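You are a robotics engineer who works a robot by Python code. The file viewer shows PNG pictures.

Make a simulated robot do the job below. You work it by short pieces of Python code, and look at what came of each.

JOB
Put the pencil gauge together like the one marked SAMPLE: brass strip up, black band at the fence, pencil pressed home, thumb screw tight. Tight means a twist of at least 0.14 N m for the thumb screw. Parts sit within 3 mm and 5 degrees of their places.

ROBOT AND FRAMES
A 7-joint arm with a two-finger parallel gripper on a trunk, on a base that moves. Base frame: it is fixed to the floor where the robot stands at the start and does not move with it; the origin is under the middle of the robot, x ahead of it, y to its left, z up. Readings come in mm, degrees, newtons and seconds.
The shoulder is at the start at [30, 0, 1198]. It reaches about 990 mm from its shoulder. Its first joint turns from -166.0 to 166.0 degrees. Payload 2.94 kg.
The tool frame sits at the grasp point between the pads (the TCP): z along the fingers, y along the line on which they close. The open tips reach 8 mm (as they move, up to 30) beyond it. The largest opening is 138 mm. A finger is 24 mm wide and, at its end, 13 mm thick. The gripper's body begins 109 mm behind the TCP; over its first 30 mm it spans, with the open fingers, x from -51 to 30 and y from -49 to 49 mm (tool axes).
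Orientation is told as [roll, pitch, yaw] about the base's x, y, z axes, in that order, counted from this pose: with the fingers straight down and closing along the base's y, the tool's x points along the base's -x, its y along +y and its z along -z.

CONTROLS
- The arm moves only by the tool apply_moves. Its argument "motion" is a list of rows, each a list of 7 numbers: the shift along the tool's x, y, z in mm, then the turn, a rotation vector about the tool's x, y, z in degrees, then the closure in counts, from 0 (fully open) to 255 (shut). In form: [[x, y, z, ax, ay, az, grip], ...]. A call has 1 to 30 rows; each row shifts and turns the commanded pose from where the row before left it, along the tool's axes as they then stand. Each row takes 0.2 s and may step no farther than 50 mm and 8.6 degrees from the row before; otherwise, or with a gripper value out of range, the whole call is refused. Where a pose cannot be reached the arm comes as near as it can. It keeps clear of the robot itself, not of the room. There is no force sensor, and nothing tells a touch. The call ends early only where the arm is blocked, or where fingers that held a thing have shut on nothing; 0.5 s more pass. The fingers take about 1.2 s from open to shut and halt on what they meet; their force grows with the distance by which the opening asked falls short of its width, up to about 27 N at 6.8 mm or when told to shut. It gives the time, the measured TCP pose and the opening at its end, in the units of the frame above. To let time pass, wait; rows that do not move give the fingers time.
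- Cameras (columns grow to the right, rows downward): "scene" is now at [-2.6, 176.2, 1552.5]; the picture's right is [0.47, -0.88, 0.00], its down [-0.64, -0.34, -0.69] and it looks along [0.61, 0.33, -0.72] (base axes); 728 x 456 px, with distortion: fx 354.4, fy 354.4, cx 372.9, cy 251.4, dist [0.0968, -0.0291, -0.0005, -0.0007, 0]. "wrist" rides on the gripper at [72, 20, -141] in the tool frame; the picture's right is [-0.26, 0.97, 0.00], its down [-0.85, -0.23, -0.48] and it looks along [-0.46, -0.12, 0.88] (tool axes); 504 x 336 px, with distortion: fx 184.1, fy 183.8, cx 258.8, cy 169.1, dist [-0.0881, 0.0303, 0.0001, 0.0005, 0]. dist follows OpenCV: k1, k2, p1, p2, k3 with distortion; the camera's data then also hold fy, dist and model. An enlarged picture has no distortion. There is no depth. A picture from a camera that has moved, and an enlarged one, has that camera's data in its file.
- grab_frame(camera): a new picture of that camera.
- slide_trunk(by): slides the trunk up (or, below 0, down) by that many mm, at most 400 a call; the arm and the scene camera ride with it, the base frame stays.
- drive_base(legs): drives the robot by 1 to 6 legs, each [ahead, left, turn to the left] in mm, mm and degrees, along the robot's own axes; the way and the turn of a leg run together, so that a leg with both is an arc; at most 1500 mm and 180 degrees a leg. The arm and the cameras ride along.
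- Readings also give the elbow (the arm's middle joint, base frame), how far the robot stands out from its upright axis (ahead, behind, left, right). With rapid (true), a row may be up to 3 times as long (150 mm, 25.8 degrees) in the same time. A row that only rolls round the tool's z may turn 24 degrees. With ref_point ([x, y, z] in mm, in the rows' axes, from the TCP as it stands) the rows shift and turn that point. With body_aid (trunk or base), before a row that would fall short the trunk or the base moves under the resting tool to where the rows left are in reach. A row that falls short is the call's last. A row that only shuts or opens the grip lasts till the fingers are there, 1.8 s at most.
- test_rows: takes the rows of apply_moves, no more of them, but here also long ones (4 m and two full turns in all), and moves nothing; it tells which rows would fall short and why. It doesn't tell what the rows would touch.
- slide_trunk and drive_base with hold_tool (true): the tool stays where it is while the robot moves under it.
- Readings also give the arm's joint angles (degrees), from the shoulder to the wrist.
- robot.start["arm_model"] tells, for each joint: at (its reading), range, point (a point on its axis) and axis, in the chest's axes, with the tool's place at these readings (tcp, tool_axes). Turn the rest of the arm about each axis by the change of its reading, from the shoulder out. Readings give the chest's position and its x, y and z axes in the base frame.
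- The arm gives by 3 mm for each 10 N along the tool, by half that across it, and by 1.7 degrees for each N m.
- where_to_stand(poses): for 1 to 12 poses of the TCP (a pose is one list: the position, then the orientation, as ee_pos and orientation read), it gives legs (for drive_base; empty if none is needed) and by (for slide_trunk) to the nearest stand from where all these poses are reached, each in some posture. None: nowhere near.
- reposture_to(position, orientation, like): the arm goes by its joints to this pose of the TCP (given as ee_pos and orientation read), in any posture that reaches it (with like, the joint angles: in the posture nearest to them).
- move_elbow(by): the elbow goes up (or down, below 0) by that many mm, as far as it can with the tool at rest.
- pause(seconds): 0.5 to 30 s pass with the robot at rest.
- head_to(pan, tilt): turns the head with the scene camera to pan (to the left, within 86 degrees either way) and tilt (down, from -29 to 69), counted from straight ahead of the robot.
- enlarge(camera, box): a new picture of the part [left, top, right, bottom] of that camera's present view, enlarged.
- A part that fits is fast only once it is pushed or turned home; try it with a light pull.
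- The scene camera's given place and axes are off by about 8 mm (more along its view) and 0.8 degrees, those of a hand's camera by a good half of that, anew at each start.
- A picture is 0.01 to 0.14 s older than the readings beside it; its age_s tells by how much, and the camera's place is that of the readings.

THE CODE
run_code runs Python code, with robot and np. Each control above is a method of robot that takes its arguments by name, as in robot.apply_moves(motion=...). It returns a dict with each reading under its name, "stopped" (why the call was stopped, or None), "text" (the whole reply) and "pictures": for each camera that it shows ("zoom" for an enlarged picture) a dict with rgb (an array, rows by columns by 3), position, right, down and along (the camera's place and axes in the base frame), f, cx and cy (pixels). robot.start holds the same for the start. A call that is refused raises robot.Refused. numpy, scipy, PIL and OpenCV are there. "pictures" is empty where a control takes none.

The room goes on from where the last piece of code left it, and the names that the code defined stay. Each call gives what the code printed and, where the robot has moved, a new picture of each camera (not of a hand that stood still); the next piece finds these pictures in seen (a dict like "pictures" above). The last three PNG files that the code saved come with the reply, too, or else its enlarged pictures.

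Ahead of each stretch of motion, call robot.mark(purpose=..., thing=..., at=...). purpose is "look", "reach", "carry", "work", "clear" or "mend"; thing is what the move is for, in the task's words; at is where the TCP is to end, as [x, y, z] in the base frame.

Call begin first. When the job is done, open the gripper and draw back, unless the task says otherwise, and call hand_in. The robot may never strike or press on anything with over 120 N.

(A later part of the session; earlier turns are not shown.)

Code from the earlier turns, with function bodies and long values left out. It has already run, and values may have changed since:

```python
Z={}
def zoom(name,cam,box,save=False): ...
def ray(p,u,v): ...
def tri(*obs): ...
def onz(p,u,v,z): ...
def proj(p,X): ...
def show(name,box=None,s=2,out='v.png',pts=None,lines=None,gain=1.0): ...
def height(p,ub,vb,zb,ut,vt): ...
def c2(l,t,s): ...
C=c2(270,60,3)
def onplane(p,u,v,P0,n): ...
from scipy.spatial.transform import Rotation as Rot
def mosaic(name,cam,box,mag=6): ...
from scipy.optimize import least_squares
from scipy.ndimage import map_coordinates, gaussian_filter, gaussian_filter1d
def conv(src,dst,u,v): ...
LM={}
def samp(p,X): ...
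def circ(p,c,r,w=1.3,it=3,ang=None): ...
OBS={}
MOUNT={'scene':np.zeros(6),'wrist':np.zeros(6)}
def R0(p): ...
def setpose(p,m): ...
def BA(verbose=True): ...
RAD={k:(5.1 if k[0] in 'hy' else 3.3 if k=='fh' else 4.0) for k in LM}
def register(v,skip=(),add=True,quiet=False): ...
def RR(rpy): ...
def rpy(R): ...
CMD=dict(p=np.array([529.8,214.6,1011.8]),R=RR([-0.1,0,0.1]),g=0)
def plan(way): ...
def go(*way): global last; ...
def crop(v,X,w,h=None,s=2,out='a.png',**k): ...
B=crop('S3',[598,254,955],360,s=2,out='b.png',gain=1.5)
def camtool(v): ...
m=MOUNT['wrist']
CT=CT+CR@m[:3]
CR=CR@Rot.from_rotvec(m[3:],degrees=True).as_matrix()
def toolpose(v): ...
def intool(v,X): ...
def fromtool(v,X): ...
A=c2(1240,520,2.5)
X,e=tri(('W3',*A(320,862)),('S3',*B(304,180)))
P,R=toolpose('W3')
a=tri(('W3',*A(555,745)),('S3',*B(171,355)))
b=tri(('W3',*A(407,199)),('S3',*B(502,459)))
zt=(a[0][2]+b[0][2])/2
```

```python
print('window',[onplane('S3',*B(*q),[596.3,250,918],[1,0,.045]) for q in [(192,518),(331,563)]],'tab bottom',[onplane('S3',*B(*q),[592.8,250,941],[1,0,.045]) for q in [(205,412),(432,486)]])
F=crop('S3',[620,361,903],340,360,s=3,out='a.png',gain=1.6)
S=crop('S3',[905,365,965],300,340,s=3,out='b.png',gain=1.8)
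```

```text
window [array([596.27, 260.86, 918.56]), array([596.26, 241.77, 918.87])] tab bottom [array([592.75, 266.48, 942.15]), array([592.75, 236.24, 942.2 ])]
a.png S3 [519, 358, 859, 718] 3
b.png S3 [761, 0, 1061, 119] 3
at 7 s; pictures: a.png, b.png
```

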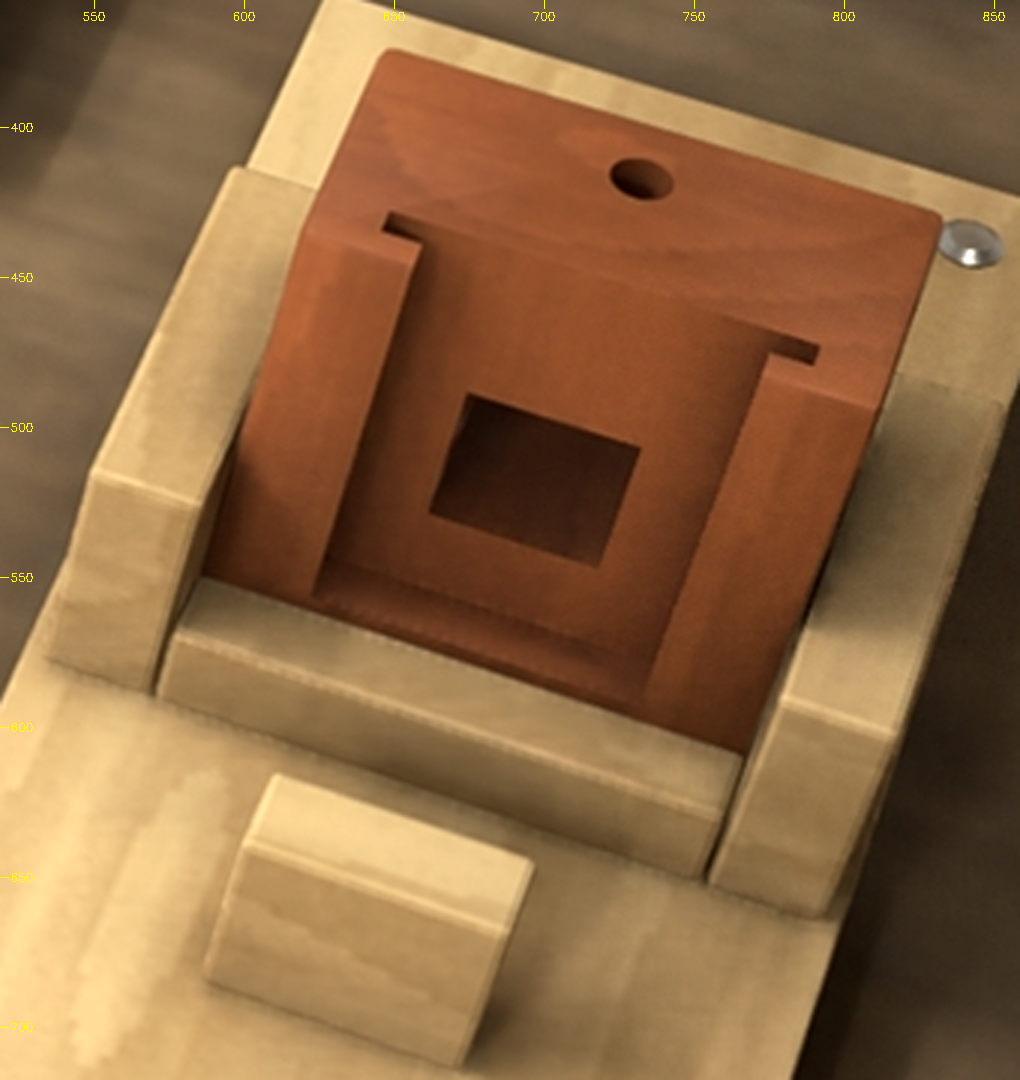

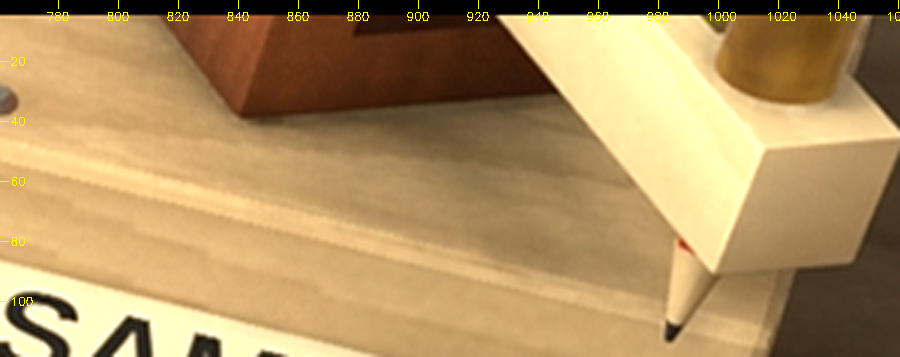

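```python
A0=c2(180,50,3)
FP={}
for nm,q0,q3 in [('slotLb',(335,246),(388,210)),('slotLf',(322,264),(381,231)),('slotRb',(746,381),(820,346)),('slotRf',(736,401),(814,365)),('lipLb',(360,278),(423,244)),('lipRb',(694,389),(769,353)),
  ('htl',(436,433),(468,392)),('htr',(602,489),(642,448)),('hbr',(583,614),(598,567)),('hbl',(419,556),(429,511)),('floorL',(330,614),(331,556)),('floorLf',(309,644),(314,593)),('floorRf',(628,752),(642,702)),
  ('fl',(246,262),(305,228)),('fr',(793,447),(876,408)),('br',(903,249),(944,214)),('bl',(366,74),(384,45)),
  ('restFL',(173,890),(243,843)),('restFR',(419,981),(503,934)),('restBR',(463,909),(535,861)),('restBL',(213,822),(274,772))]:
    X,e=tri(('fence',*A0(*q0)),('S3',*F(*q3)));FP[nm]=X;print(nm,X,e,onz('S3',*F(*q3),935.5) if X[2]>930 else '')
mosaic('S3s','scene',[470,115,591,191]);setpose(Z['S3s'],Z['S3']['m'])
S=crop('S3s',[905,365,975],300,340,s=3,out='b.png',gain=1.8)
G=crop('W3',[630,361,935],200,260,s=4,out='c.png',gain=1.8)
```

```text
slotLb [629.  384.1 934.1] [0.1, 0.1] [627.48 383.99 935.5 ]
slotLf [624.9 383.9 934.8] [0.1, 0.1] [623.95 383.77 935.5 ]
slotRb [628.  339.2 935.3] [0.1, 0.1] [627.66 339.23 935.5 ]
slotRf [625.  339.1 935.2] [0.0, 0.0] [624.54 339.13 935.5 ]
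lipLb [623.9 379.4 935.7] [0.1, 0.1] [624.01 379.35 935.5 ]
lipRb [625.1 343.6 934.7] [0.0, 0.0] [624.2  343.61 935.5 ]
htl [628.4 370.7 914. ] [0.0, 0.0] 
htr [627.7 352.2 914.8] [0.0, 0.0] 
hbr [628.1 352.3 896.3] [0.0, 0.0] 
hbl [628.1 370.7 896.3] [0.1, 0.1] 
floorL [625.4 378.7 887.1] [0.5, 0.5] 
floorLf [620.5 379.  886.2] [0.0, 0.0] 
floorRf [620.7 343.3 886.5] [0.1, 0.1] 
fl [622.3 391.1 934.2] [0.0, 0.0] [620.73 390.93 935.5 ]
fr [622.7 332.1 934. ] [0.1, 0.1] [621.11 332.12 935.5 ]
br [654.4 332.3 935. ] [0.1, 0.1] [653.8 332.3 935.5]
bl [655.5 391.6 933.6] [0.0, 0.0] [653.18 391.45 935.5 ]
restFL [574.1 375.1 893.7] [0.2, 0.2] 
restFR [573.  347.9 894.9] [0.2, 0.2] 
restBR [583.5 347.5 895.7] [0.1, 0.1] 
restBL [583.6 374.9 895.2] [0.0, 0.0] 
b.png S3s [239, 13, 539, 353] 3
c.png W3 [1308, 1012, 1508, 1272] 4
at 7 s; pictures: b.png, c.png
```

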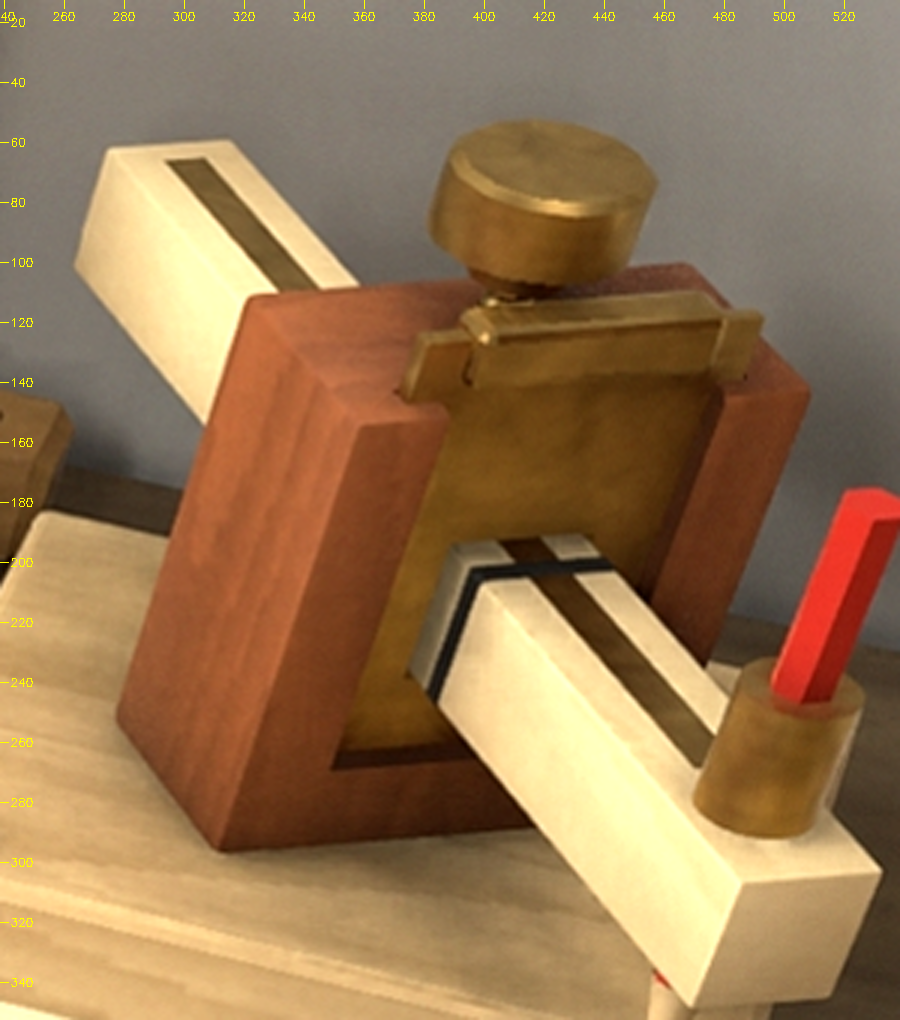

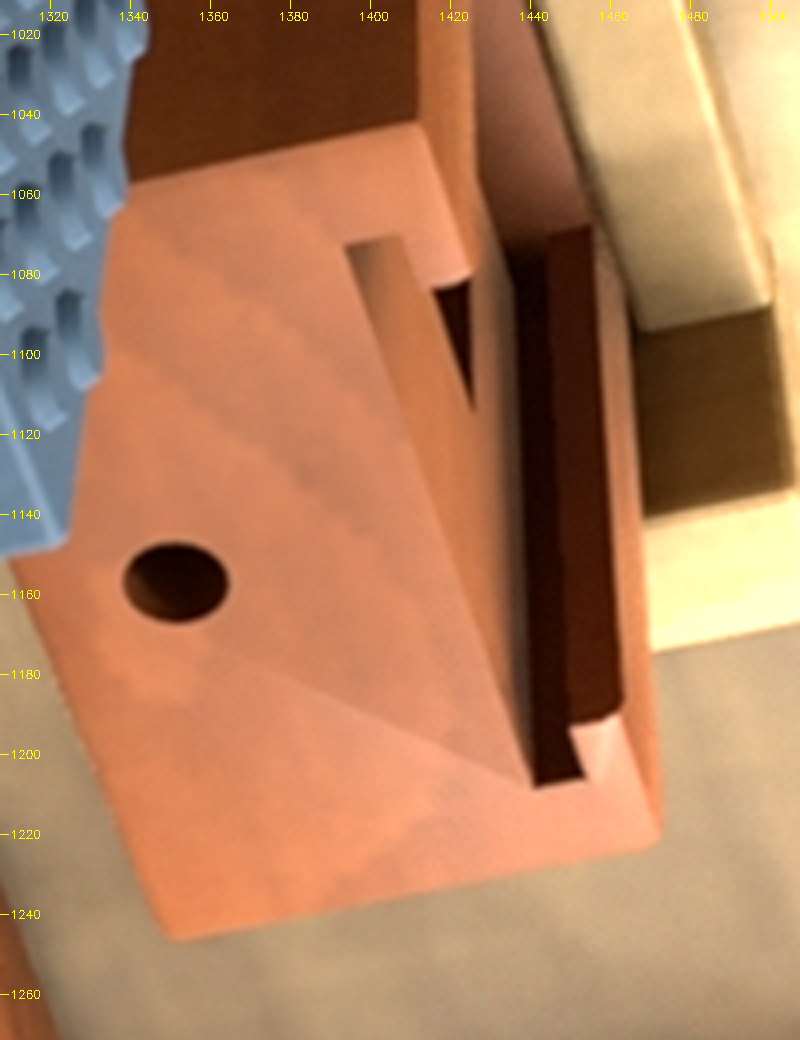

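```python
for nm,q0,q3,qw in [('slotLb',(335,246),(388,210),(533,789)),('slotLf',(322,264),(381,231),(587,778)),('slotRb',(746,381),(820,346),(344,245)),('slotRf',(736,401),(814,365),(400,234)),('lipLb',(360,278),(423,244),(569,727)),('lipRb',(694,389),(769,353),(418,293))]:
    X,e=tri(('fence',*A0(*q0)),('S3',*F(*q3)),('W3',*G(*qw)));FP[nm]=X;print(nm,X,e,onz('W3',*G(*qw),935.4))
print('fh',onz('W3',*G(176,582),935.4),[onz('W3',*G(*q),935.0) for q in [(418,121),(664,841),(170,942)]])
SP={}
for nm,q0,q3 in [('botFL',(170,857),(220,852)),('topFL',(250,403),(358,426)),('topFR',(759,358),(810,391)),('topBL',(166,248),(249,296)),('plTL',(318,304),(421,339)),('plTR',(698,279),(763,318)),('plBL',(308,374),(405,402)),('knob',(471,108),(552,161)),('bandL',(406,557),(478,574)),('bandR',(555,547),(609,564)),('endL',(610,918),(743,884)),('endR',(762,900),(882,868)),('endLb',(580,1046),(692,1008)),('pen',(714,510),(873,505)),('stripend',(201,63),(186,159))]:
    X,e=tri(('sample',*C(*q0)),('S3s',*S(*q3)));SP[nm]=X;print(nm,X,e)
print('tip',tri(('sample',*C(575,1114)),('S3',*c2(761,0,3)(669,341)),('W3',*c2(0,0,.6)(305,718))))
```

```text
slotLb [627.6 383.8 935.4] [0.2, 0.2, 0.1] [627.57 383.89 935.4 ]
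slotLf [624.  383.7 935.6] [0.2, 0.1, 0.0] [624.03 383.85 935.4 ]
slotRb [627.9 339.2 935.4] [0.1, 0.1, 0.0] [627.91 339.21 935.4 ]
slotRf [624.5 339.1 935.6] [0.1, 0.1, 0.0] [624.52 339.27 935.4 ]
lipLb [624.1 379.4 935.4] [0.1, 0.0, 0.0] [624.11 379.37 935.4 ]
lipRb [624.5 343.6 935.4] [0.1, 0.1, 0.2] [624.6  343.76 935.4 ]
fh [644.69 361.62 935.4 ] [array([621.51, 331.94, 935.  ]), array([620.63, 390.76, 935.  ]), array([653.69, 391.29, 935.  ])]
botFL [888.  377.9 931.5] [0.0, 0.0]
topFL [887.7 378.5 992.1] [0.0, 0.0]
topFR [923.6 330.6 991.5] [0.2, 0.2]
topBL [913.6 397.2 992.7] [0.1, 0.1]
plTL [898.  375.3 999.8] [0.2, 0.2]
plTR [ 921.7  338.9 1000.3] [0.2, 0.2]
plBL [896.1 374.5 992.3] [0.0, 0.0]
knob [ 924.5  368.4 1012.6] [0.0, 0.0]
bandL [897.  359.7 972.2] [0.2, 0.2]
bandR [907.7 345.6 971.7] [0.0, 0.0]
endL [841.1 318.7 970.9] [0.0, 0.0]
endR [850.4 304.8 971.9] [0.0, 0.0]
endLb [841.9 318.8 953.4] [0.2, 0.2]
pen [ 858.7  320.7 1011.2] [0.2, 0.2]
stripend [991.2 415.8 972.1] [0.0, 0.0]
tip (array([855.8, 320.3, 934.8]), [0.2, 0.2, 0.1])
at 7 s; pictures: none, as the robot has not moved
```

```python
FC=np.array([-0.2,-0.65,24.0])
d=np.array([598.4,251.5,941.2])-fromtool('W3',FC);print(d)
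tgt=CMD['p']+d
robot.mark(purpose='reach',thing='brass face plate',at=tgt.round(1).tolist())
go(dict(p=tgt,o=[-0.2,0.05,90.6],step=15),dict(g=255))
mosaic('W4','wrist',[120,70,330,215]);register('W4')
mosaic('S4','scene',[450,180,680,320]);register('S4')
P,R=toolpose('W4');print(P,rpy(R),fromtool('W4',FC))
A=crop('W4',[598,251.5,935],400,440,s=2,out='a.png',gain=1.4)
B=crop('S4',[598,251.5,930],320,s=2,out='b.png',gain=1.5)
```

```text
[ -0.95  -3.09 -32.67]
stopped None | t 8.7 cmd [597.05 251.41 967.33] [-0.2   0.05 90.6 ] meas [596.8, 252.0, 966.8] [-0.2, -0.3, 90.7] gap 8.2 J [14.0, 21.4, 29.9, 99.4, -11.6, 62.2, -71.0] chest [100.7, 168.5, 1047.4]
W4 d [ 1.34 -0.11  0.21  0.04  0.14  0.03] h1:0.2 rR:0.0 jB:0.3 rL:0.1
S4 d [ 0.02  0.01 -0.09  0.01  0.01  0.01] h1:0.1 h4:0.0 h2:0.0 jB:0.3 rL:0.1 h3:0.1 jF:0.1 fh:0.1
[596.88 251.11 965.76] [-0.17 -0.29 90.72] [597.6  251.44 941.76]
a.png W4 [709, 305, 1109, 745] 2
b.png S4 [494, 368, 814, 688] 2
at 9 s; pictures: scene, wrist, a.png, b.png
```

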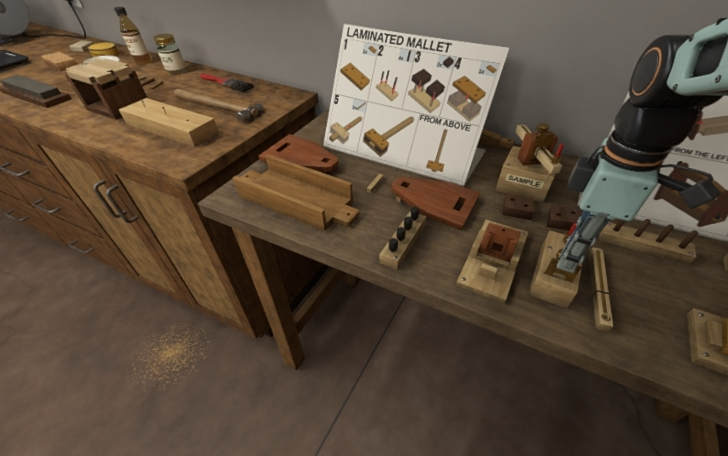

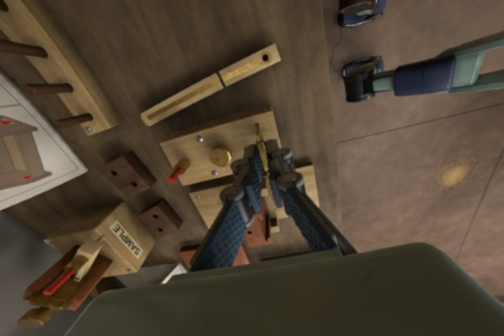

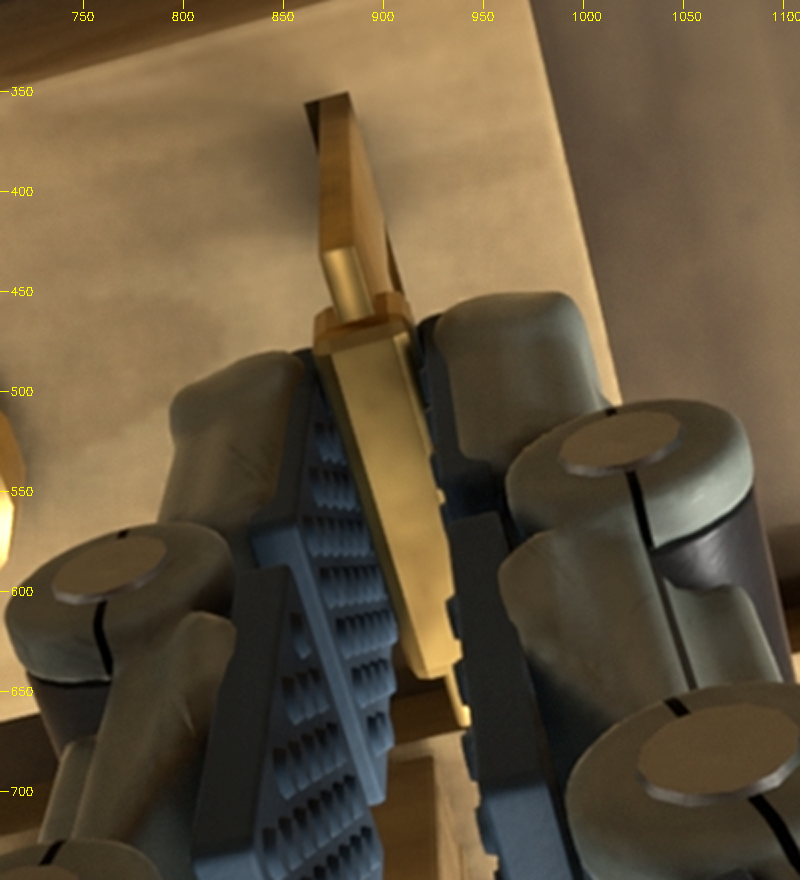

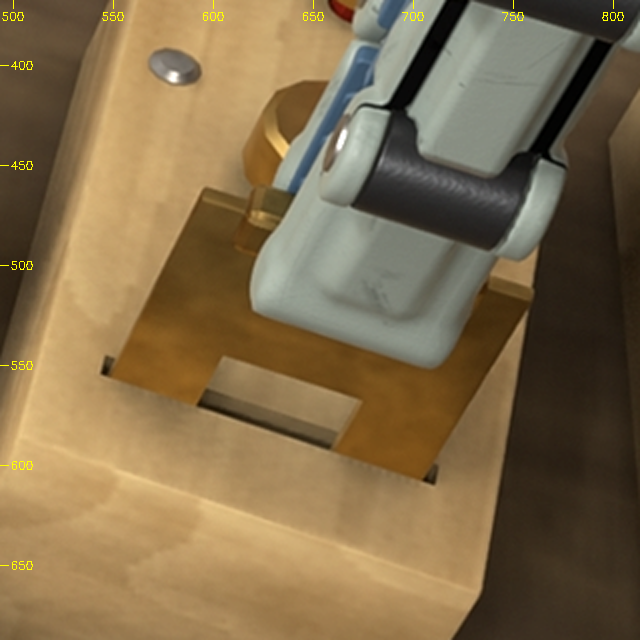

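```python
p0=CMD['p'].copy();tgt=p0+[28.2,110.1,55]
robot.mark(purpose='carry',thing='brass face plate',at=tgt.round(1).tolist())
go(dict(p=p0+[.5,0,24],step=12),dict(p=p0+[1,4,46]),dict(p=p0+[6,26,60]),dict(p=p0+[23,90,60]),dict(p=tgt,o=[-0.1,0.2,90.5],n=2))
mosaic('W5','wrist',[90,40,370,235]);register('W5')
mosaic('S5','scene',[380,180,610,320]);register('S5')
P,R=toolpose('W5');print(P,rpy(R),fromtool('W5',FC))
A=crop('W5',[626,355,960],300,440,s=2.5,out='a.png',gain=1.4)
B=crop('S5',[626,361.5,962],320,s=3,out='b.png',gain=1.5)
```

```text
stopped None | t 11.0 cmd [ 625.25  361.51 1022.33] [-0.1  0.2 90.5] meas [625.7, 362.4, 1022.3] [0.1, 0.1, 90.7] gap 8.2 J [0.0, 28.5, 31.3, 80.0, -14.9, 75.7, -58.7] chest [100.9, 168.5, 1047.4]
W5 d [ 0.73  1.48 -0.34  0.02  0.04  0.11] h1:0.3 h4:0.1 h2:0.3 jB:0.2 rL:0.2 h3:0.1 jF:0.2 fh:0.1 sF:0.3
S5 d [ 0.1  -0.07  0.02  0.    0.    0.  ] h1:0.0 rR:0.0 h2:0.1 pF:0.0 jB:0.3 rL:0.1 h3:0.1 jF:0.1
[ 625.87  361.21 1021.32] [ 0.13  0.09 90.67] [626.46 361.38 997.32]
a.png W5 [953, 411, 1253, 851] 2.5
b.png S5 [579, 111, 899, 431] 3
at 11 s; pictures: scene, wrist, a.png, b.png
```

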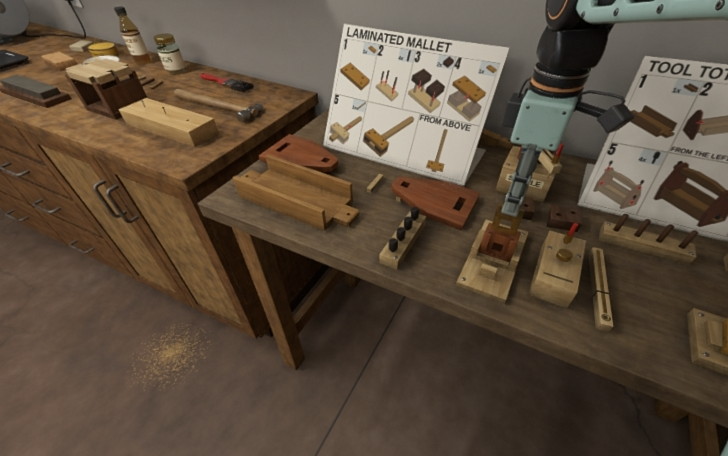

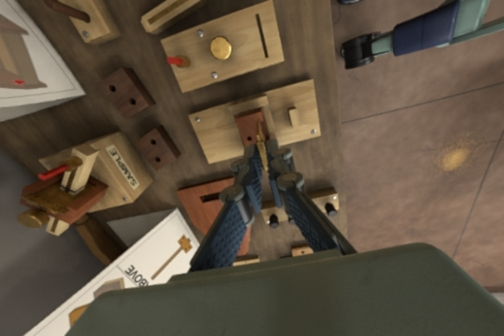

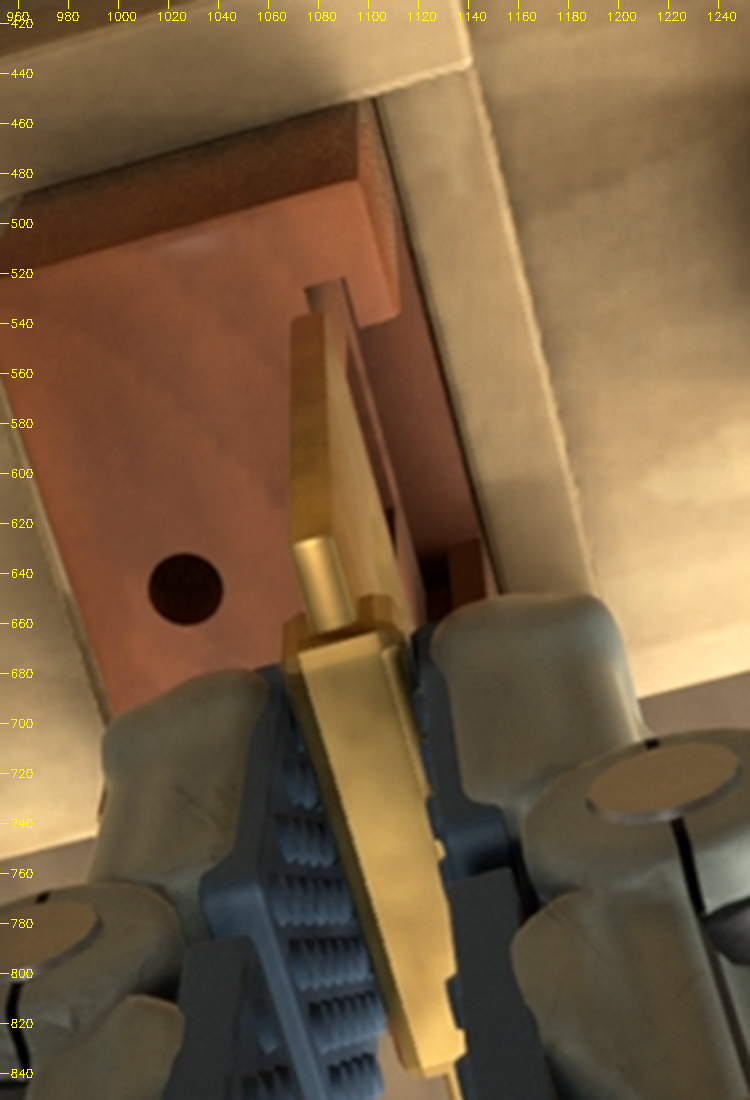

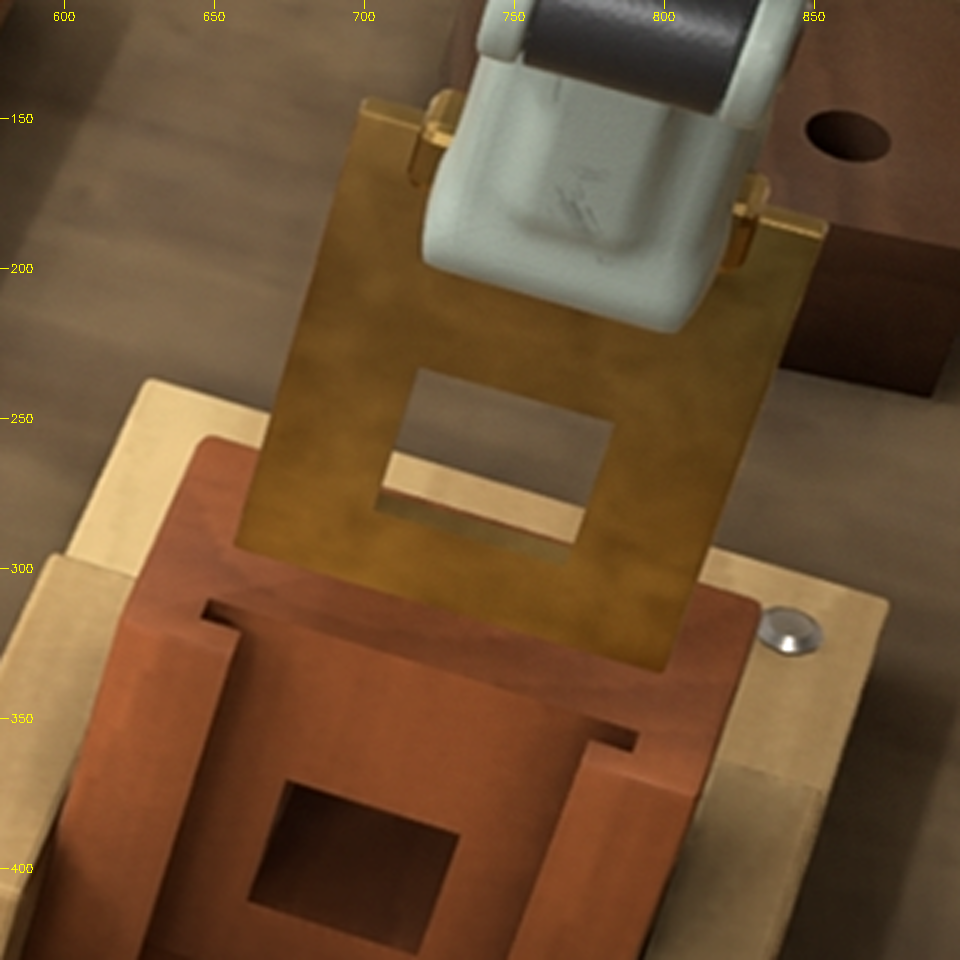

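```python
def edgepts(p,a,b,w=4,sp=3,pol=None,sig=.8):
    qa,qb=proj(p,[a,b]);L=np.linalg.norm(qb-qa);t=(qb-qa)/L;n=np.array([-t[1],t[0]])
    s=np.linspace(0,L,max(2,int(L/sp)));r=np.arange(-w-3,w+3.01,.1)
    Q=qa+s[:,None,None,None]*t+r[None,:,None,None]*n+np.array([-1,0,1.])[None,None,:,None]*t
    im=p['rgb'];I=np.stack([map_coordinates(im[...,c],[Q[...,1],Q[...,0]],order=1,output=float) for c in range(3)],-1).mean(2)
    F=np.concatenate([I*.6,1.5*(I-I.mean(-1,keepdims=True))],-1)
    G=np.linalg.norm(gaussian_filter1d(F,sig*10,axis=1,order=1,mode='nearest'),axis=-1)*10
    G[:,np.abs(r)>w]=0;j=G.argmax(1);ok=(G.max(1)>1.5)&(np.abs(r[j])<w-.15)
    return (qa+s[:,None]*t+r[j][:,None]*n)[ok]
def fitedges(model,x0,prior,ws=(4,2.5,1.8),verbose=True):
    x0=np.array(x0,float);x=x0.copy()
    for w in ws:
        E=[edgepts(Z[v],a,b,w) for v,a,b in model(x)]
        def parts(x):
            out=[]
            for (v,a,b),e in zip(model(x),E):
                qa,qb=proj(v,[a,b]);t=(qb-qa)/np.linalg.norm(qb-qa);out.append((e-qa)@[-t[1],t[0]])
            return out
        f=lambda x:np.concatenate([r/.4 for r in parts(x)]+[(x-x0)/prior])
        s=least_squares(f,x,loss='soft_l1');x=s.x
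    if verbose: print('fit',x,'sd',np.sqrt(np.diag(np.linalg.inv(s.jac.T@s.jac))),'\n   ',' '.join('%d:%.1f/%.1f'%(len(r),np.median(r),r.std()) if len(r) else '-' for r in parts(x)))
    return x
def TF(x): 
    R=Rot.from_euler('xyz',x[3:6],degrees=True).as_matrix();return lambda q:R@np.array(q,float)+x[:3]
def platemodel(S,W,z0=1):
    def m(x):
        T=TF(x);t,w,h,wt=x[6]/2,x[7]/2,x[8],x[9]
        L=[(S,(-t,w,z0),(-t,w,54)),(S,(-t,-w,z0),(-t,-w,54)),(S,(-t,17,0),(-t,-17,0)),(S,(-t,8,wt),(-t,-8,wt)),(S,(t,21,h),(t,17,h)),(S,(t,-21,h),(t,-17,h)),
           (W,(t,-w,z0+2),(t,-w,54)),(W,(-t,-w,z0+10),(-t,-w,54)),(W,(-t,-14,0),(-t,8,0)),(W,(1,-w,h),(-1,-w,h))]
        if z0<=1:L.append((W,(1,-w,0),(-1,-w,0)))
        return [(v,T(a),T(b)) for v,a,b in L]
    return m
def slotmodel(S,W):
    def m(x):
        T=TF(np.r_[x[:3],0,0,x[3]]);t,w=x[4]/2,x[5]/2
        L=[(S,(t,21.5,0),(t,18.5,0)),(S,(-t,21.5,0),(-t,18.5,0)),(S,(t,-21.5,0),(t,-18,0)),(S,(-t,-21.5,0),(-t,-18.5,0)),(S,(1,w,0),(-1,w,0)),(S,(1,-w,0),(-1,-w,0)),
           (W,(1.2,-w,0),(-1.2,-w,0)),(W,(-t,-21.8,0),(-t,-18.6,0)),(W,(t,-21.8,0),(t,-20.5,0))]
        return [(v,T(a),T(b)) for v,a,b in L]
    return m
print(tri(('S5',*B(665,673)),('W5',*A(323,310))))
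xp=fitedges(platemodel('S5','W5'),[626.8,361.5,946.3,0,0,.6,3,44,57,28.5],np.array([3,3,3,2,2,2,.3,.5,1,1]))
xs=fitedges(slotmodel('S5','W5'),[626,361.5,935.4,.55,3.5,44.6],np.array([1,1,.1,1,.5,.5]),ws=(2.5,1.8))
xs3=fitedges(slotmodel('S3','W3'),[626,361.5,935.4,.55,3.5,44.6],np.array([1,1,.1,1,.5,.5]),ws=(2.5,1.8))
def overlay(v,model,x,X,w,h,s,out,gain=1.5): return crop(v,X,w,h,s,out,gain=gain,lines=[[a,b] for vv,a,b in model(x) if vv==v])
overlay('W5',lambda x:platemodel('S5','W5')(x)+slotmodel('S5','W5')(xs),xp,[626,345,965],140,180,4,'a.png');
```

```text
(array([626.1, 339. , 945.4]), [0.1, 0.1])
fit [627.02 361.09 945.12  -0.49  -0.93   1.16   2.83  43.85  57.59  29.38] sd [0.03 0.02 0.04 0.04 0.05 0.11 0.02 0.03 0.07 0.05] 
    46:0.0/0.1 47:-0.1/0.3 38:-0.0/0.2 18:-0.0/0.1 4:-0.1/0.2 4:-0.2/0.0 26:0.0/0.2 22:0.2/0.3 28:-0.3/0.6 4:0.2/0.4 3:-0.4/0.1
fit [625.95 361.49 935.46   0.54   3.59  44.75] sd [0.06 0.05 0.07 0.15 0.06 0.1 ] 
    3:0.1/0.0 3:-0.1/0.1 4:0.0/0.0 3:0.2/0.1 2:0.0/0.0 2:0.4/0.0 3:-0.1/0.1 5:-0.0/0.0 2:0.1/0.1
fit [626.03 361.53 935.38   0.53   3.51  44.66] sd [0.07 0.05 0.06 0.14 0.07 0.1 ] 
    3:0.0/0.0 3:-0.0/0.1 4:-0.1/0.1 3:0.0/0.0 2:0.0/0.0 2:0.0/0.1 3:-0.0/0.0 3:0.0/0.0 2:0.1/0.0
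a.png W5 [1019, 499, 1159, 679] 4
at 11 s; pictures: a.png
```

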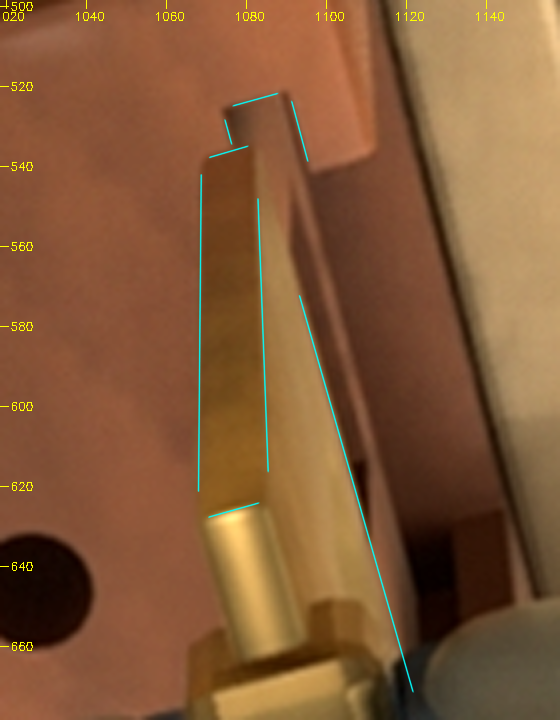

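```python
def platemodel(S,W,z0=1):
    def m(x):
        T=TF(x);t,w,h,wt=x[6]/2,x[7]/2,x[8],x[9]
        L=[(S,(-t,w,z0),(-t,w,54)),(S,(-t,-w,z0),(-t,-w,54)),(S,(-t,17,0),(-t,-17,0)),(S,(-t,8,wt),(-t,-8,wt)),(S,(t,21,h),(t,17,h)),(S,(t,-21,h),(t,-17,h)),
           (W,(t,-w,z0+2),(t,-w,54)),(W,(-t,-w,z0+10),(-t,-w,54)),(W,(-t,-14,0),(-t,-1,0)),(W,(1,-w,h),(-1,-w,h))]
        if z0<=1:L.append((W,(1,-w,0),(-1,-w,0)))
        return [(v,T(a),T(b)) for v,a,b in L]
    return m
xp=fitedges(platemodel('S5','W5'),xp,np.array([3,3,3,2,2,2,.3,.5,1,1]),ws=(2,1.5))
def correct(v,src,dst,rv):
    P,R=toolpose(v);D=Rot.from_rotvec(rv,degrees=True).as_matrix()
    P1=np.array(dst)+D@(P-np.array(src))
    return dict(p=CMD['p']+P1-P,o=rpy(D@CMD['R']))
w=correct('W5',xp[:3],[626.0,361.5,937.4],[-xp[3],-xp[4]*.8,.54-(xp[5]*.7+.67*.3)]);print(w)
robot.mark(purpose='carry',thing='brass face plate',at=w['p'].round(1).tolist())
go(dict(w,n=2))
def look(n,wb=[110,45,340,180],sb=[450,180,600,300]):
    mosaic(f'W{n}','wrist',wb);register(f'W{n}')
    mosaic(f'S{n}','scene',sb);register(f'S{n}')
    P,R=toolpose(f'W{n}');print('tool',P,rpy(R),'minus cmd',P-CMD['p'],rpy(R)-rpy(CMD['R']))
def carried(x,va,vb):
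    Pa,Ra=toolpose(va);Pb,Rb=toolpose(vb);D=Rb@Ra.T;x=np.array(x,float)
    x[:3]=Pb+D@(x[:3]-Pa);x[3:6]=Rot.from_matrix(D@Rot.from_euler('xyz',x[3:6],degrees=True).as_matrix()).as_euler('xyz',degrees=True);return x
look(6)
x6=carried(xp,'W5','W6');print('pred',x6)
x6=fitedges(platemodel('S6','W6'),x6,np.array([1,1,1,1,1,1,.02,.02,.02,.02]),ws=(2,1.5))
A=crop('W6',[626,345,950],140,160,s=4,out='a.png',gain=1.6)
B=crop('S6',[626,361.5,938],220,130,s=4,out='b.png',gain=1.6)
```

```text
fit [627.   361.09 945.13  -0.49  -0.94   1.21   2.83  43.85  57.58  29.38] sd [0.03 0.02 0.04 0.04 0.05 0.12 0.02 0.03 0.08 0.05] 
    46:0.0/0.2 47:-0.1/0.3 38:0.0/0.2 18:-0.0/0.1 4:-0.1/0.2 4:-0.3/0.0 26:-0.0/0.2 22:0.2/0.3 20:-0.2/0.3 4:0.2/0.3 3:-0.3/0.0
{'p': array([ 625.25,  361.27, 1014.6 ]), 'o': array([ 0.65, -0.29, 89.99])}
stopped None | t 11.7 cmd [ 625.25  361.27 1014.6 ] [ 0.65 -0.29 89.99] meas [626.9, 360.1, 1014.6] [0.4, -0.4, 90.2] gap 8.2 J [0.6, 28.6, 31.2, 81.2, -14.4, 74.5, -58.7] chest [100.8, 168.5, 1047.4]
W6 d [-0.38  0.94 -1.23 -0.02 -0.05  0.  ] h1:0.2 h4:0.2 jB:0.1 rL:0.1 h3:0.1 jF:0.2 fh:0.1
S6 d [-0.1  -0.17 -0.13  0.    0.01  0.01] h1:0.1 rR:0.2 h2:0.1 jB:0.1 rL:0.0 h3:0.1 jF:0.1
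tool [ 625.25  359.02 1014.28] [ 0.27 -0.37 90.16] minus cmd [ 0.   -2.25 -0.32] [-0.38 -0.08  0.17]
pred [626.2  359.5  938.09  -0.03  -0.8    0.7    2.83  43.85  57.58  29.38]
fit [626.4  359.51 938.07  -0.06  -0.73   0.08   2.83  43.84  57.59  29.38] sd [0.06 0.03 0.05 0.04 0.04 0.14 0.02 0.02 0.02 0.02] 
    45:-0.0/0.2 46:-0.0/0.3 38:-0.0/0.2 18:0.0/0.1 4:0.1/0.1 4:0.1/0.1 26:0.1/0.2 22:0.1/0.3 - 4:0.1/0.2 3:-0.4/0.1
a.png W6 [888, 475, 1028, 635] 4
b.png S6 [193, 262, 413, 392] 4
at 12 s; pictures: scene, wrist, a.png, b.png
```

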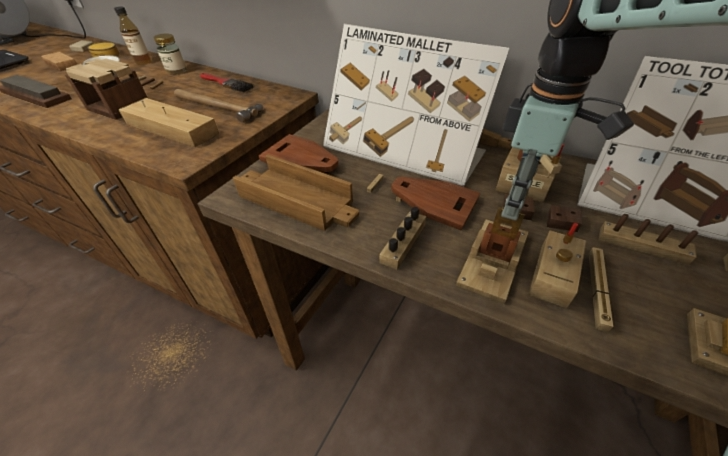

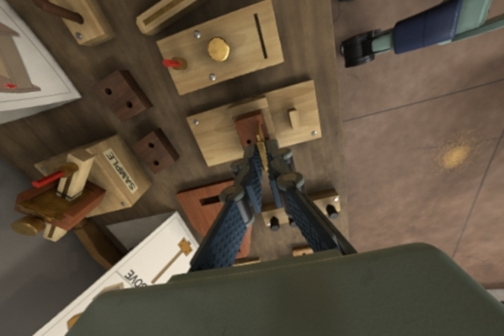

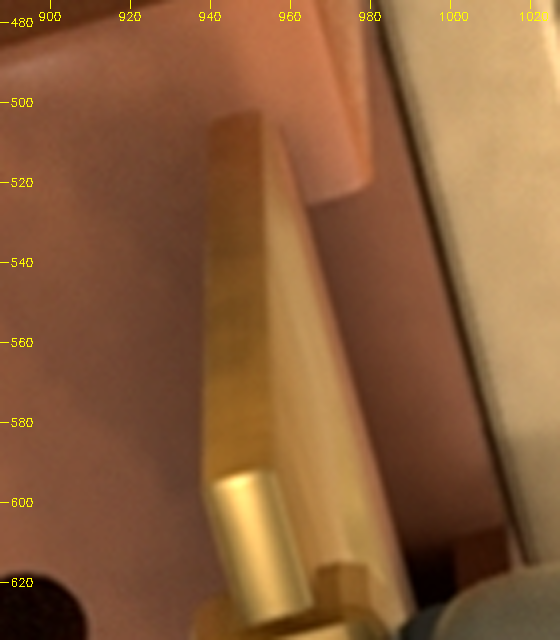

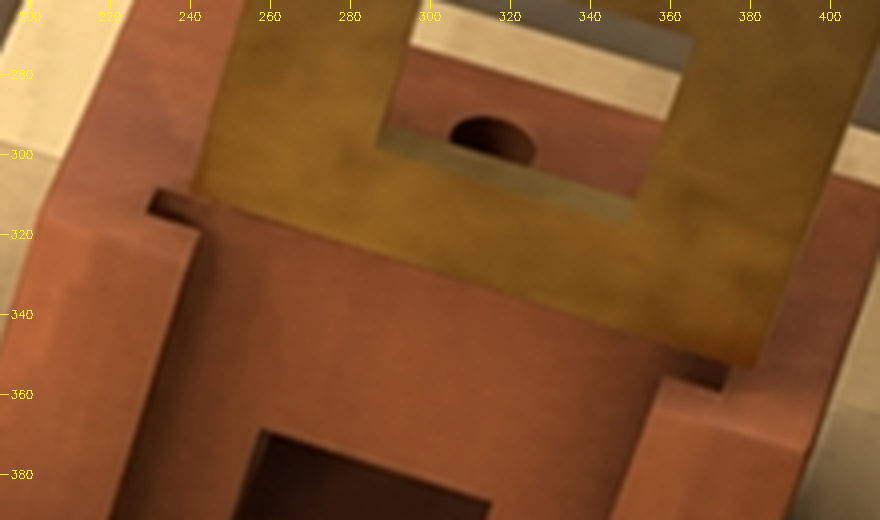

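```python
go(dict(p=CMD['p']+[-.35,2.0,-1.0],n=1))
look(7)
x7=carried(x6,'W6','W7');print('pred',x7)
x7=fitedges(platemodel('S7','W7'),x7,np.array([1,1,1,1,1,1,.02,.02,.02,.02]),ws=(2,1.5))
A=crop('W7',[626,345,950],140,160,s=4,out='a.png',gain=1.6)
B=crop('S7',[626,361.5,938],220,130,s=4,out='b.png',gain=1.6)
```

```text
stopped None | t 12.2 cmd [ 624.9   363.27 1013.6 ] [ 0.65 -0.29 89.99] meas [626.0, 362.1, 1013.0] [0.3, -0.3, 90.2] gap 8.2 J [0.3, 28.8, 31.2, 81.1, -14.6, 74.4, -58.5] chest [100.9, 168.7, 1047.4]
W7 d [ 0.17  0.18 -0.73 -0.02  0.13 -0.06] h1:0.0 h4:0.1 jB:0.2 rL:0.1 h3:0.2 jF:0.3 fh:0.2
S7 d [-0.07 -0.14 -0.17 -0.    0.01  0.01] h1:0.1 rR:0.1 h2:0.1 jB:0.1 rL:0.1 h3:0.1 jF:0.1 fh:0.1
tool [ 625.41  361.71 1012.65] [ 0.29 -0.27 90.18] minus cmd [ 0.51 -1.56 -0.96] [-0.36  0.02  0.19]
pred [626.53 362.07 936.44  -0.16  -0.7    0.11   2.83  43.84  57.59  29.38]
fit [626.38 361.98 936.57  -0.15  -0.71   0.42   2.81  43.83  57.59  29.38] sd [0.06 0.02 0.05 0.04 0.04 0.14 0.02 0.02 0.02 0.02] 
    45:0.0/0.1 46:0.0/0.2 38:0.0/0.1 18:0.0/0.1 4:0.2/0.1 4:-0.1/0.1 26:-0.1/0.2 22:0.1/0.3 - 4:0.4/0.2 3:0.1/0.0
a.png W7 [885, 464, 1025, 624] 4
b.png S7 [193, 262, 413, 392] 4
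at 12 s; pictures: scene, wrist, a.png, b.png
```

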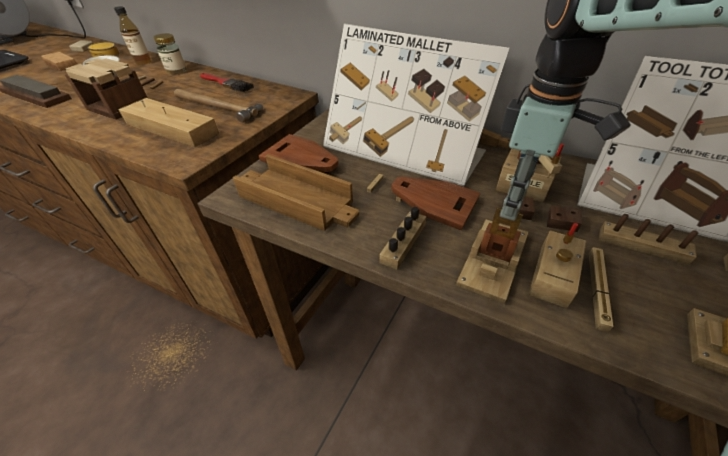

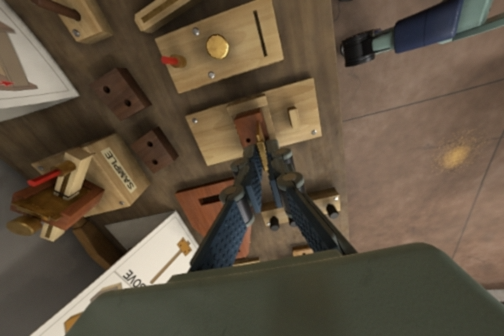

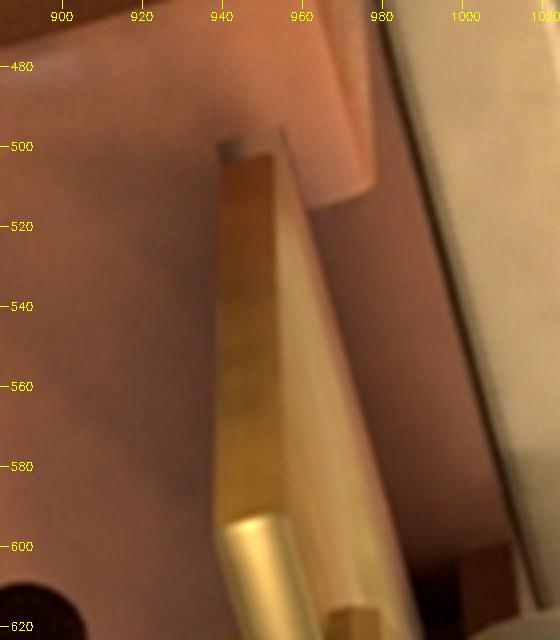

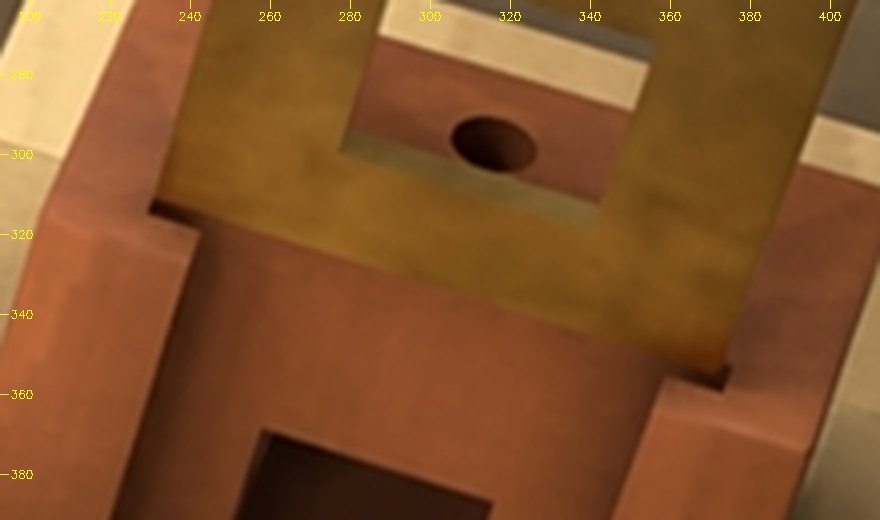

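```python
p0=CMD['p'].copy()
robot.mark(purpose='carry',thing='brass face plate',at=(p0+[-.4,-.4,-3]).round(1).tolist())
go(dict(p=p0+[-.4,-.35,-.3],n=1),dict(p=p0+[-.45,-.35,-3],n=2))
look(8)
x8=carried(x7,'W7','W8');print('pred',x8)
x8=fitedges(platemodel('S8','W8',4),x8,np.array([1,1,1,1,1,1,.02,.02,.02,.02]),ws=(2,1.5))
A=crop('W8',[626,345,950],140,160,s=4,out='a.png',gain=1.6)
B=crop('S8',[626,361.5,938],220,130,s=4,out='b.png',gain=1.6)
```

```text
stopped None | t 13.0 cmd [ 624.45  362.92 1010.6 ] [ 0.65 -0.29 89.99] meas [625.4, 361.9, 1011.5] [0.3, -0.3, 90.2] gap 8.2 J [0.3, 28.7, 31.2, 81.6, -14.6, 73.9, -58.3] chest [100.8, 168.5, 1047.4]
W8 d [ 0.56 -0.33  0.02 -0.02  0.2   0.08] h1:0.2 h4:0.2 jB:0.2 rL:0.1 h3:0.2 jF:0.3 fh:0.9
S8 d [-0.   -0.28 -0.12 -0.    0.    0.02] h1:0.1 rR:0.2 h2:0.1 jB:0.2 rL:0.1 h3:0.1 jF:0.1 fh:0.3
tool [ 624.23  362.18 1010.39] [ 0.24 -0.29 90.17] minus cmd [-0.22 -0.74 -0.22] [-0.41 -0.    0.18]
pred [625.27 362.48 934.31  -0.13  -0.76   0.41   2.81  43.83  57.59  29.38]
fit [625.21 362.48 934.37  -0.12  -0.69   0.43   2.81  43.82  57.59  29.38] sd [0.03 0.03 0.03 0.05 0.04 0.1  0.02 0.02 0.02 0.02] 
    42:0.0/0.2 43:0.0/0.2 38:-0.0/0.1 18:-0.0/0.1 4:0.1/0.1 4:-0.1/0.1 25:-0.0/0.2 21:0.1/0.3 20:-0.1/0.1 4:0.3/0.2
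a.png W8 [878, 466, 1018, 626] 4
b.png S8 [193, 262, 413, 392] 4
at 13 s; pictures: scene, wrist, a.png, b.png
```

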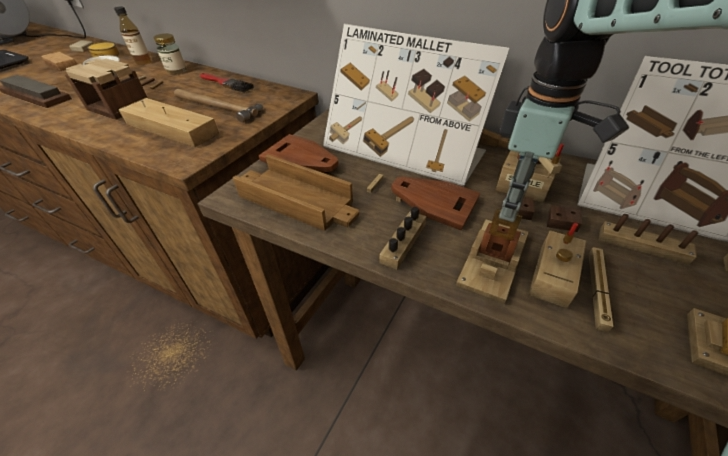

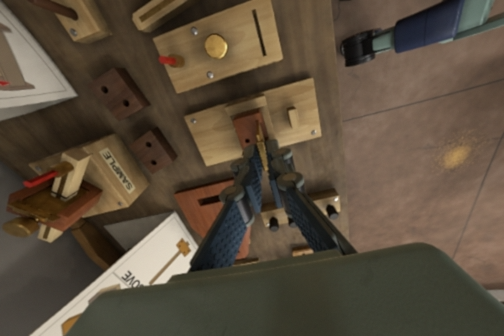

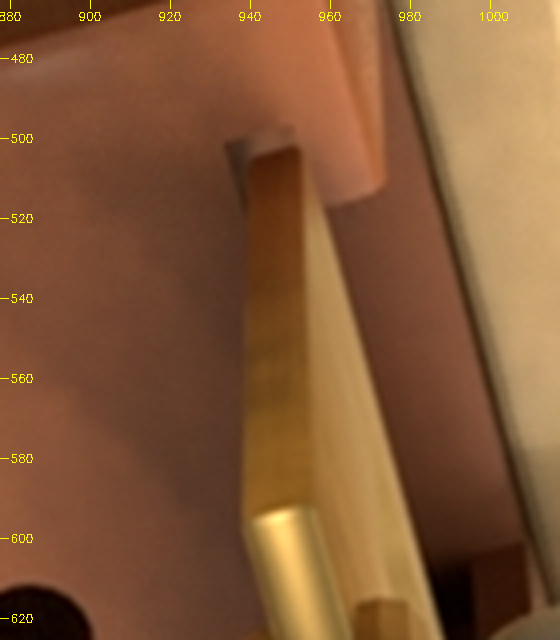

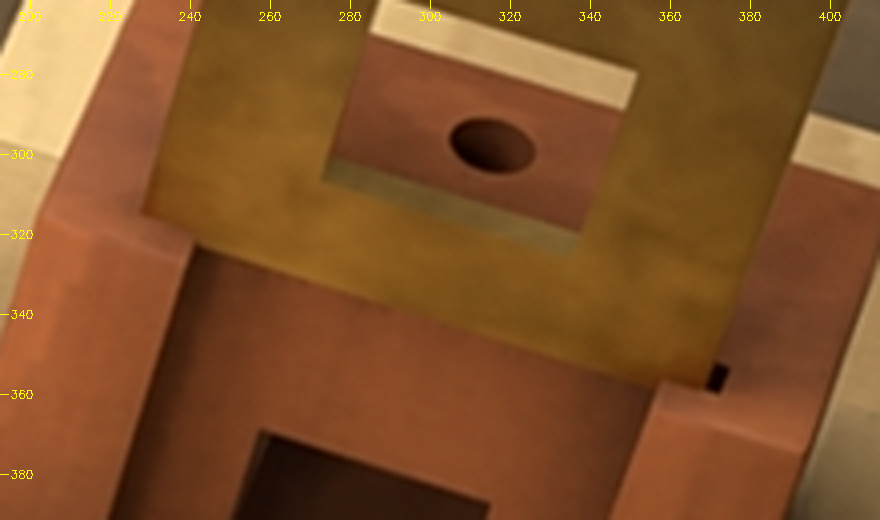

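```python
def fencehole(n):
    o=[]
    for v in (f'W{n}',f'S{n}'):
        c,r,e=circ(Z[v],LM['fh'],3.3,1.2);o.append((v,*proj(v,c)[0]))
    X,e=tri(*o);print('fence hole',X,e,'moved',X-LM['fh']);return X
fencehole(7);fencehole(8)
_reg=register
def register(v,skip=('fh',),**k): return _reg(v,skip=skip,**k)
go(dict(p=CMD['p']+[.7,-1.1,-.3],n=2))
look(9);fencehole(9)
x9=carried(x8,'W8','W9');print('pred',x9)
x9=fitedges(platemodel('S9','W9',4),x9,np.array([1,1,1,1,1,1,.02,.02,.02,.02]),ws=(2,1.5))
A=crop('W9',[626,345,950],140,160,s=4,out='a.png',gain=1.6)
B=crop('S9',[626,361.5,938],220,130,s=4,out='b.png',gain=1.6)
```

```text
fence hole [644.7 361.6 935.5] [0.0, 0.0] moved [-0.03 -0.03  0.02]
fence hole [644.5 361.7 935.5] [0.0, 0.0] moved [-0.23  0.07  0.02]
stopped None | t 13.7 cmd [ 625.15  361.82 1010.3 ] [ 0.65 -0.29 89.99] meas [625.7, 360.9, 1009.9] [0.3, -0.3, 90.2] gap 8.2 J [0.4, 28.8, 31.1, 81.6, -14.5, 73.9, -58.5] chest [100.8, 168.6, 1047.4]
W9 d [ 0.55 -0.1  -1.21  0.05  0.05  0.01] h1:0.1 h4:0.2 jB:0.1 rL:0.1 h3:0.1 jF:0.2
S9 d [-0.08 -0.12 -0.14 -0.    0.01  0.01] h1:0.1 rR:0.1 h2:0.1 jB:0.2 rL:0.0 h3:0.1 jF:0.1
tool [ 625.07  360.74 1009.84] [ 0.27 -0.35 90.18] minus cmd [-0.07 -1.08 -0.46] [-0.38 -0.06  0.19]
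fence hole [644.5 361.6 935.5] [0.0, 0.0] moved [-0.23 -0.03  0.02]
pred [626.01 361.1  933.82  -0.07  -0.66   0.44   2.81  43.82  57.59  29.38]
fit [625.72 361.16 934.    -0.    -0.54   0.94   2.83  43.81  57.58  29.37] sd [0.03 0.03 0.04 0.05 0.04 0.11 0.02 0.02 0.02 0.02] 
    41:-0.0/0.2 44:-0.1/0.2 38:-0.1/0.2 18:0.1/0.2 4:-0.1/0.0 4:-0.6/0.1 25:0.0/0.2 21:0.3/0.5 20:-0.3/0.2 4:0.0/0.2
a.png W9 [884, 473, 1024, 633] 4
b.png S9 [193, 262, 413, 392] 4
at 14 s; pictures: scene, wrist, a.png, b.png
```

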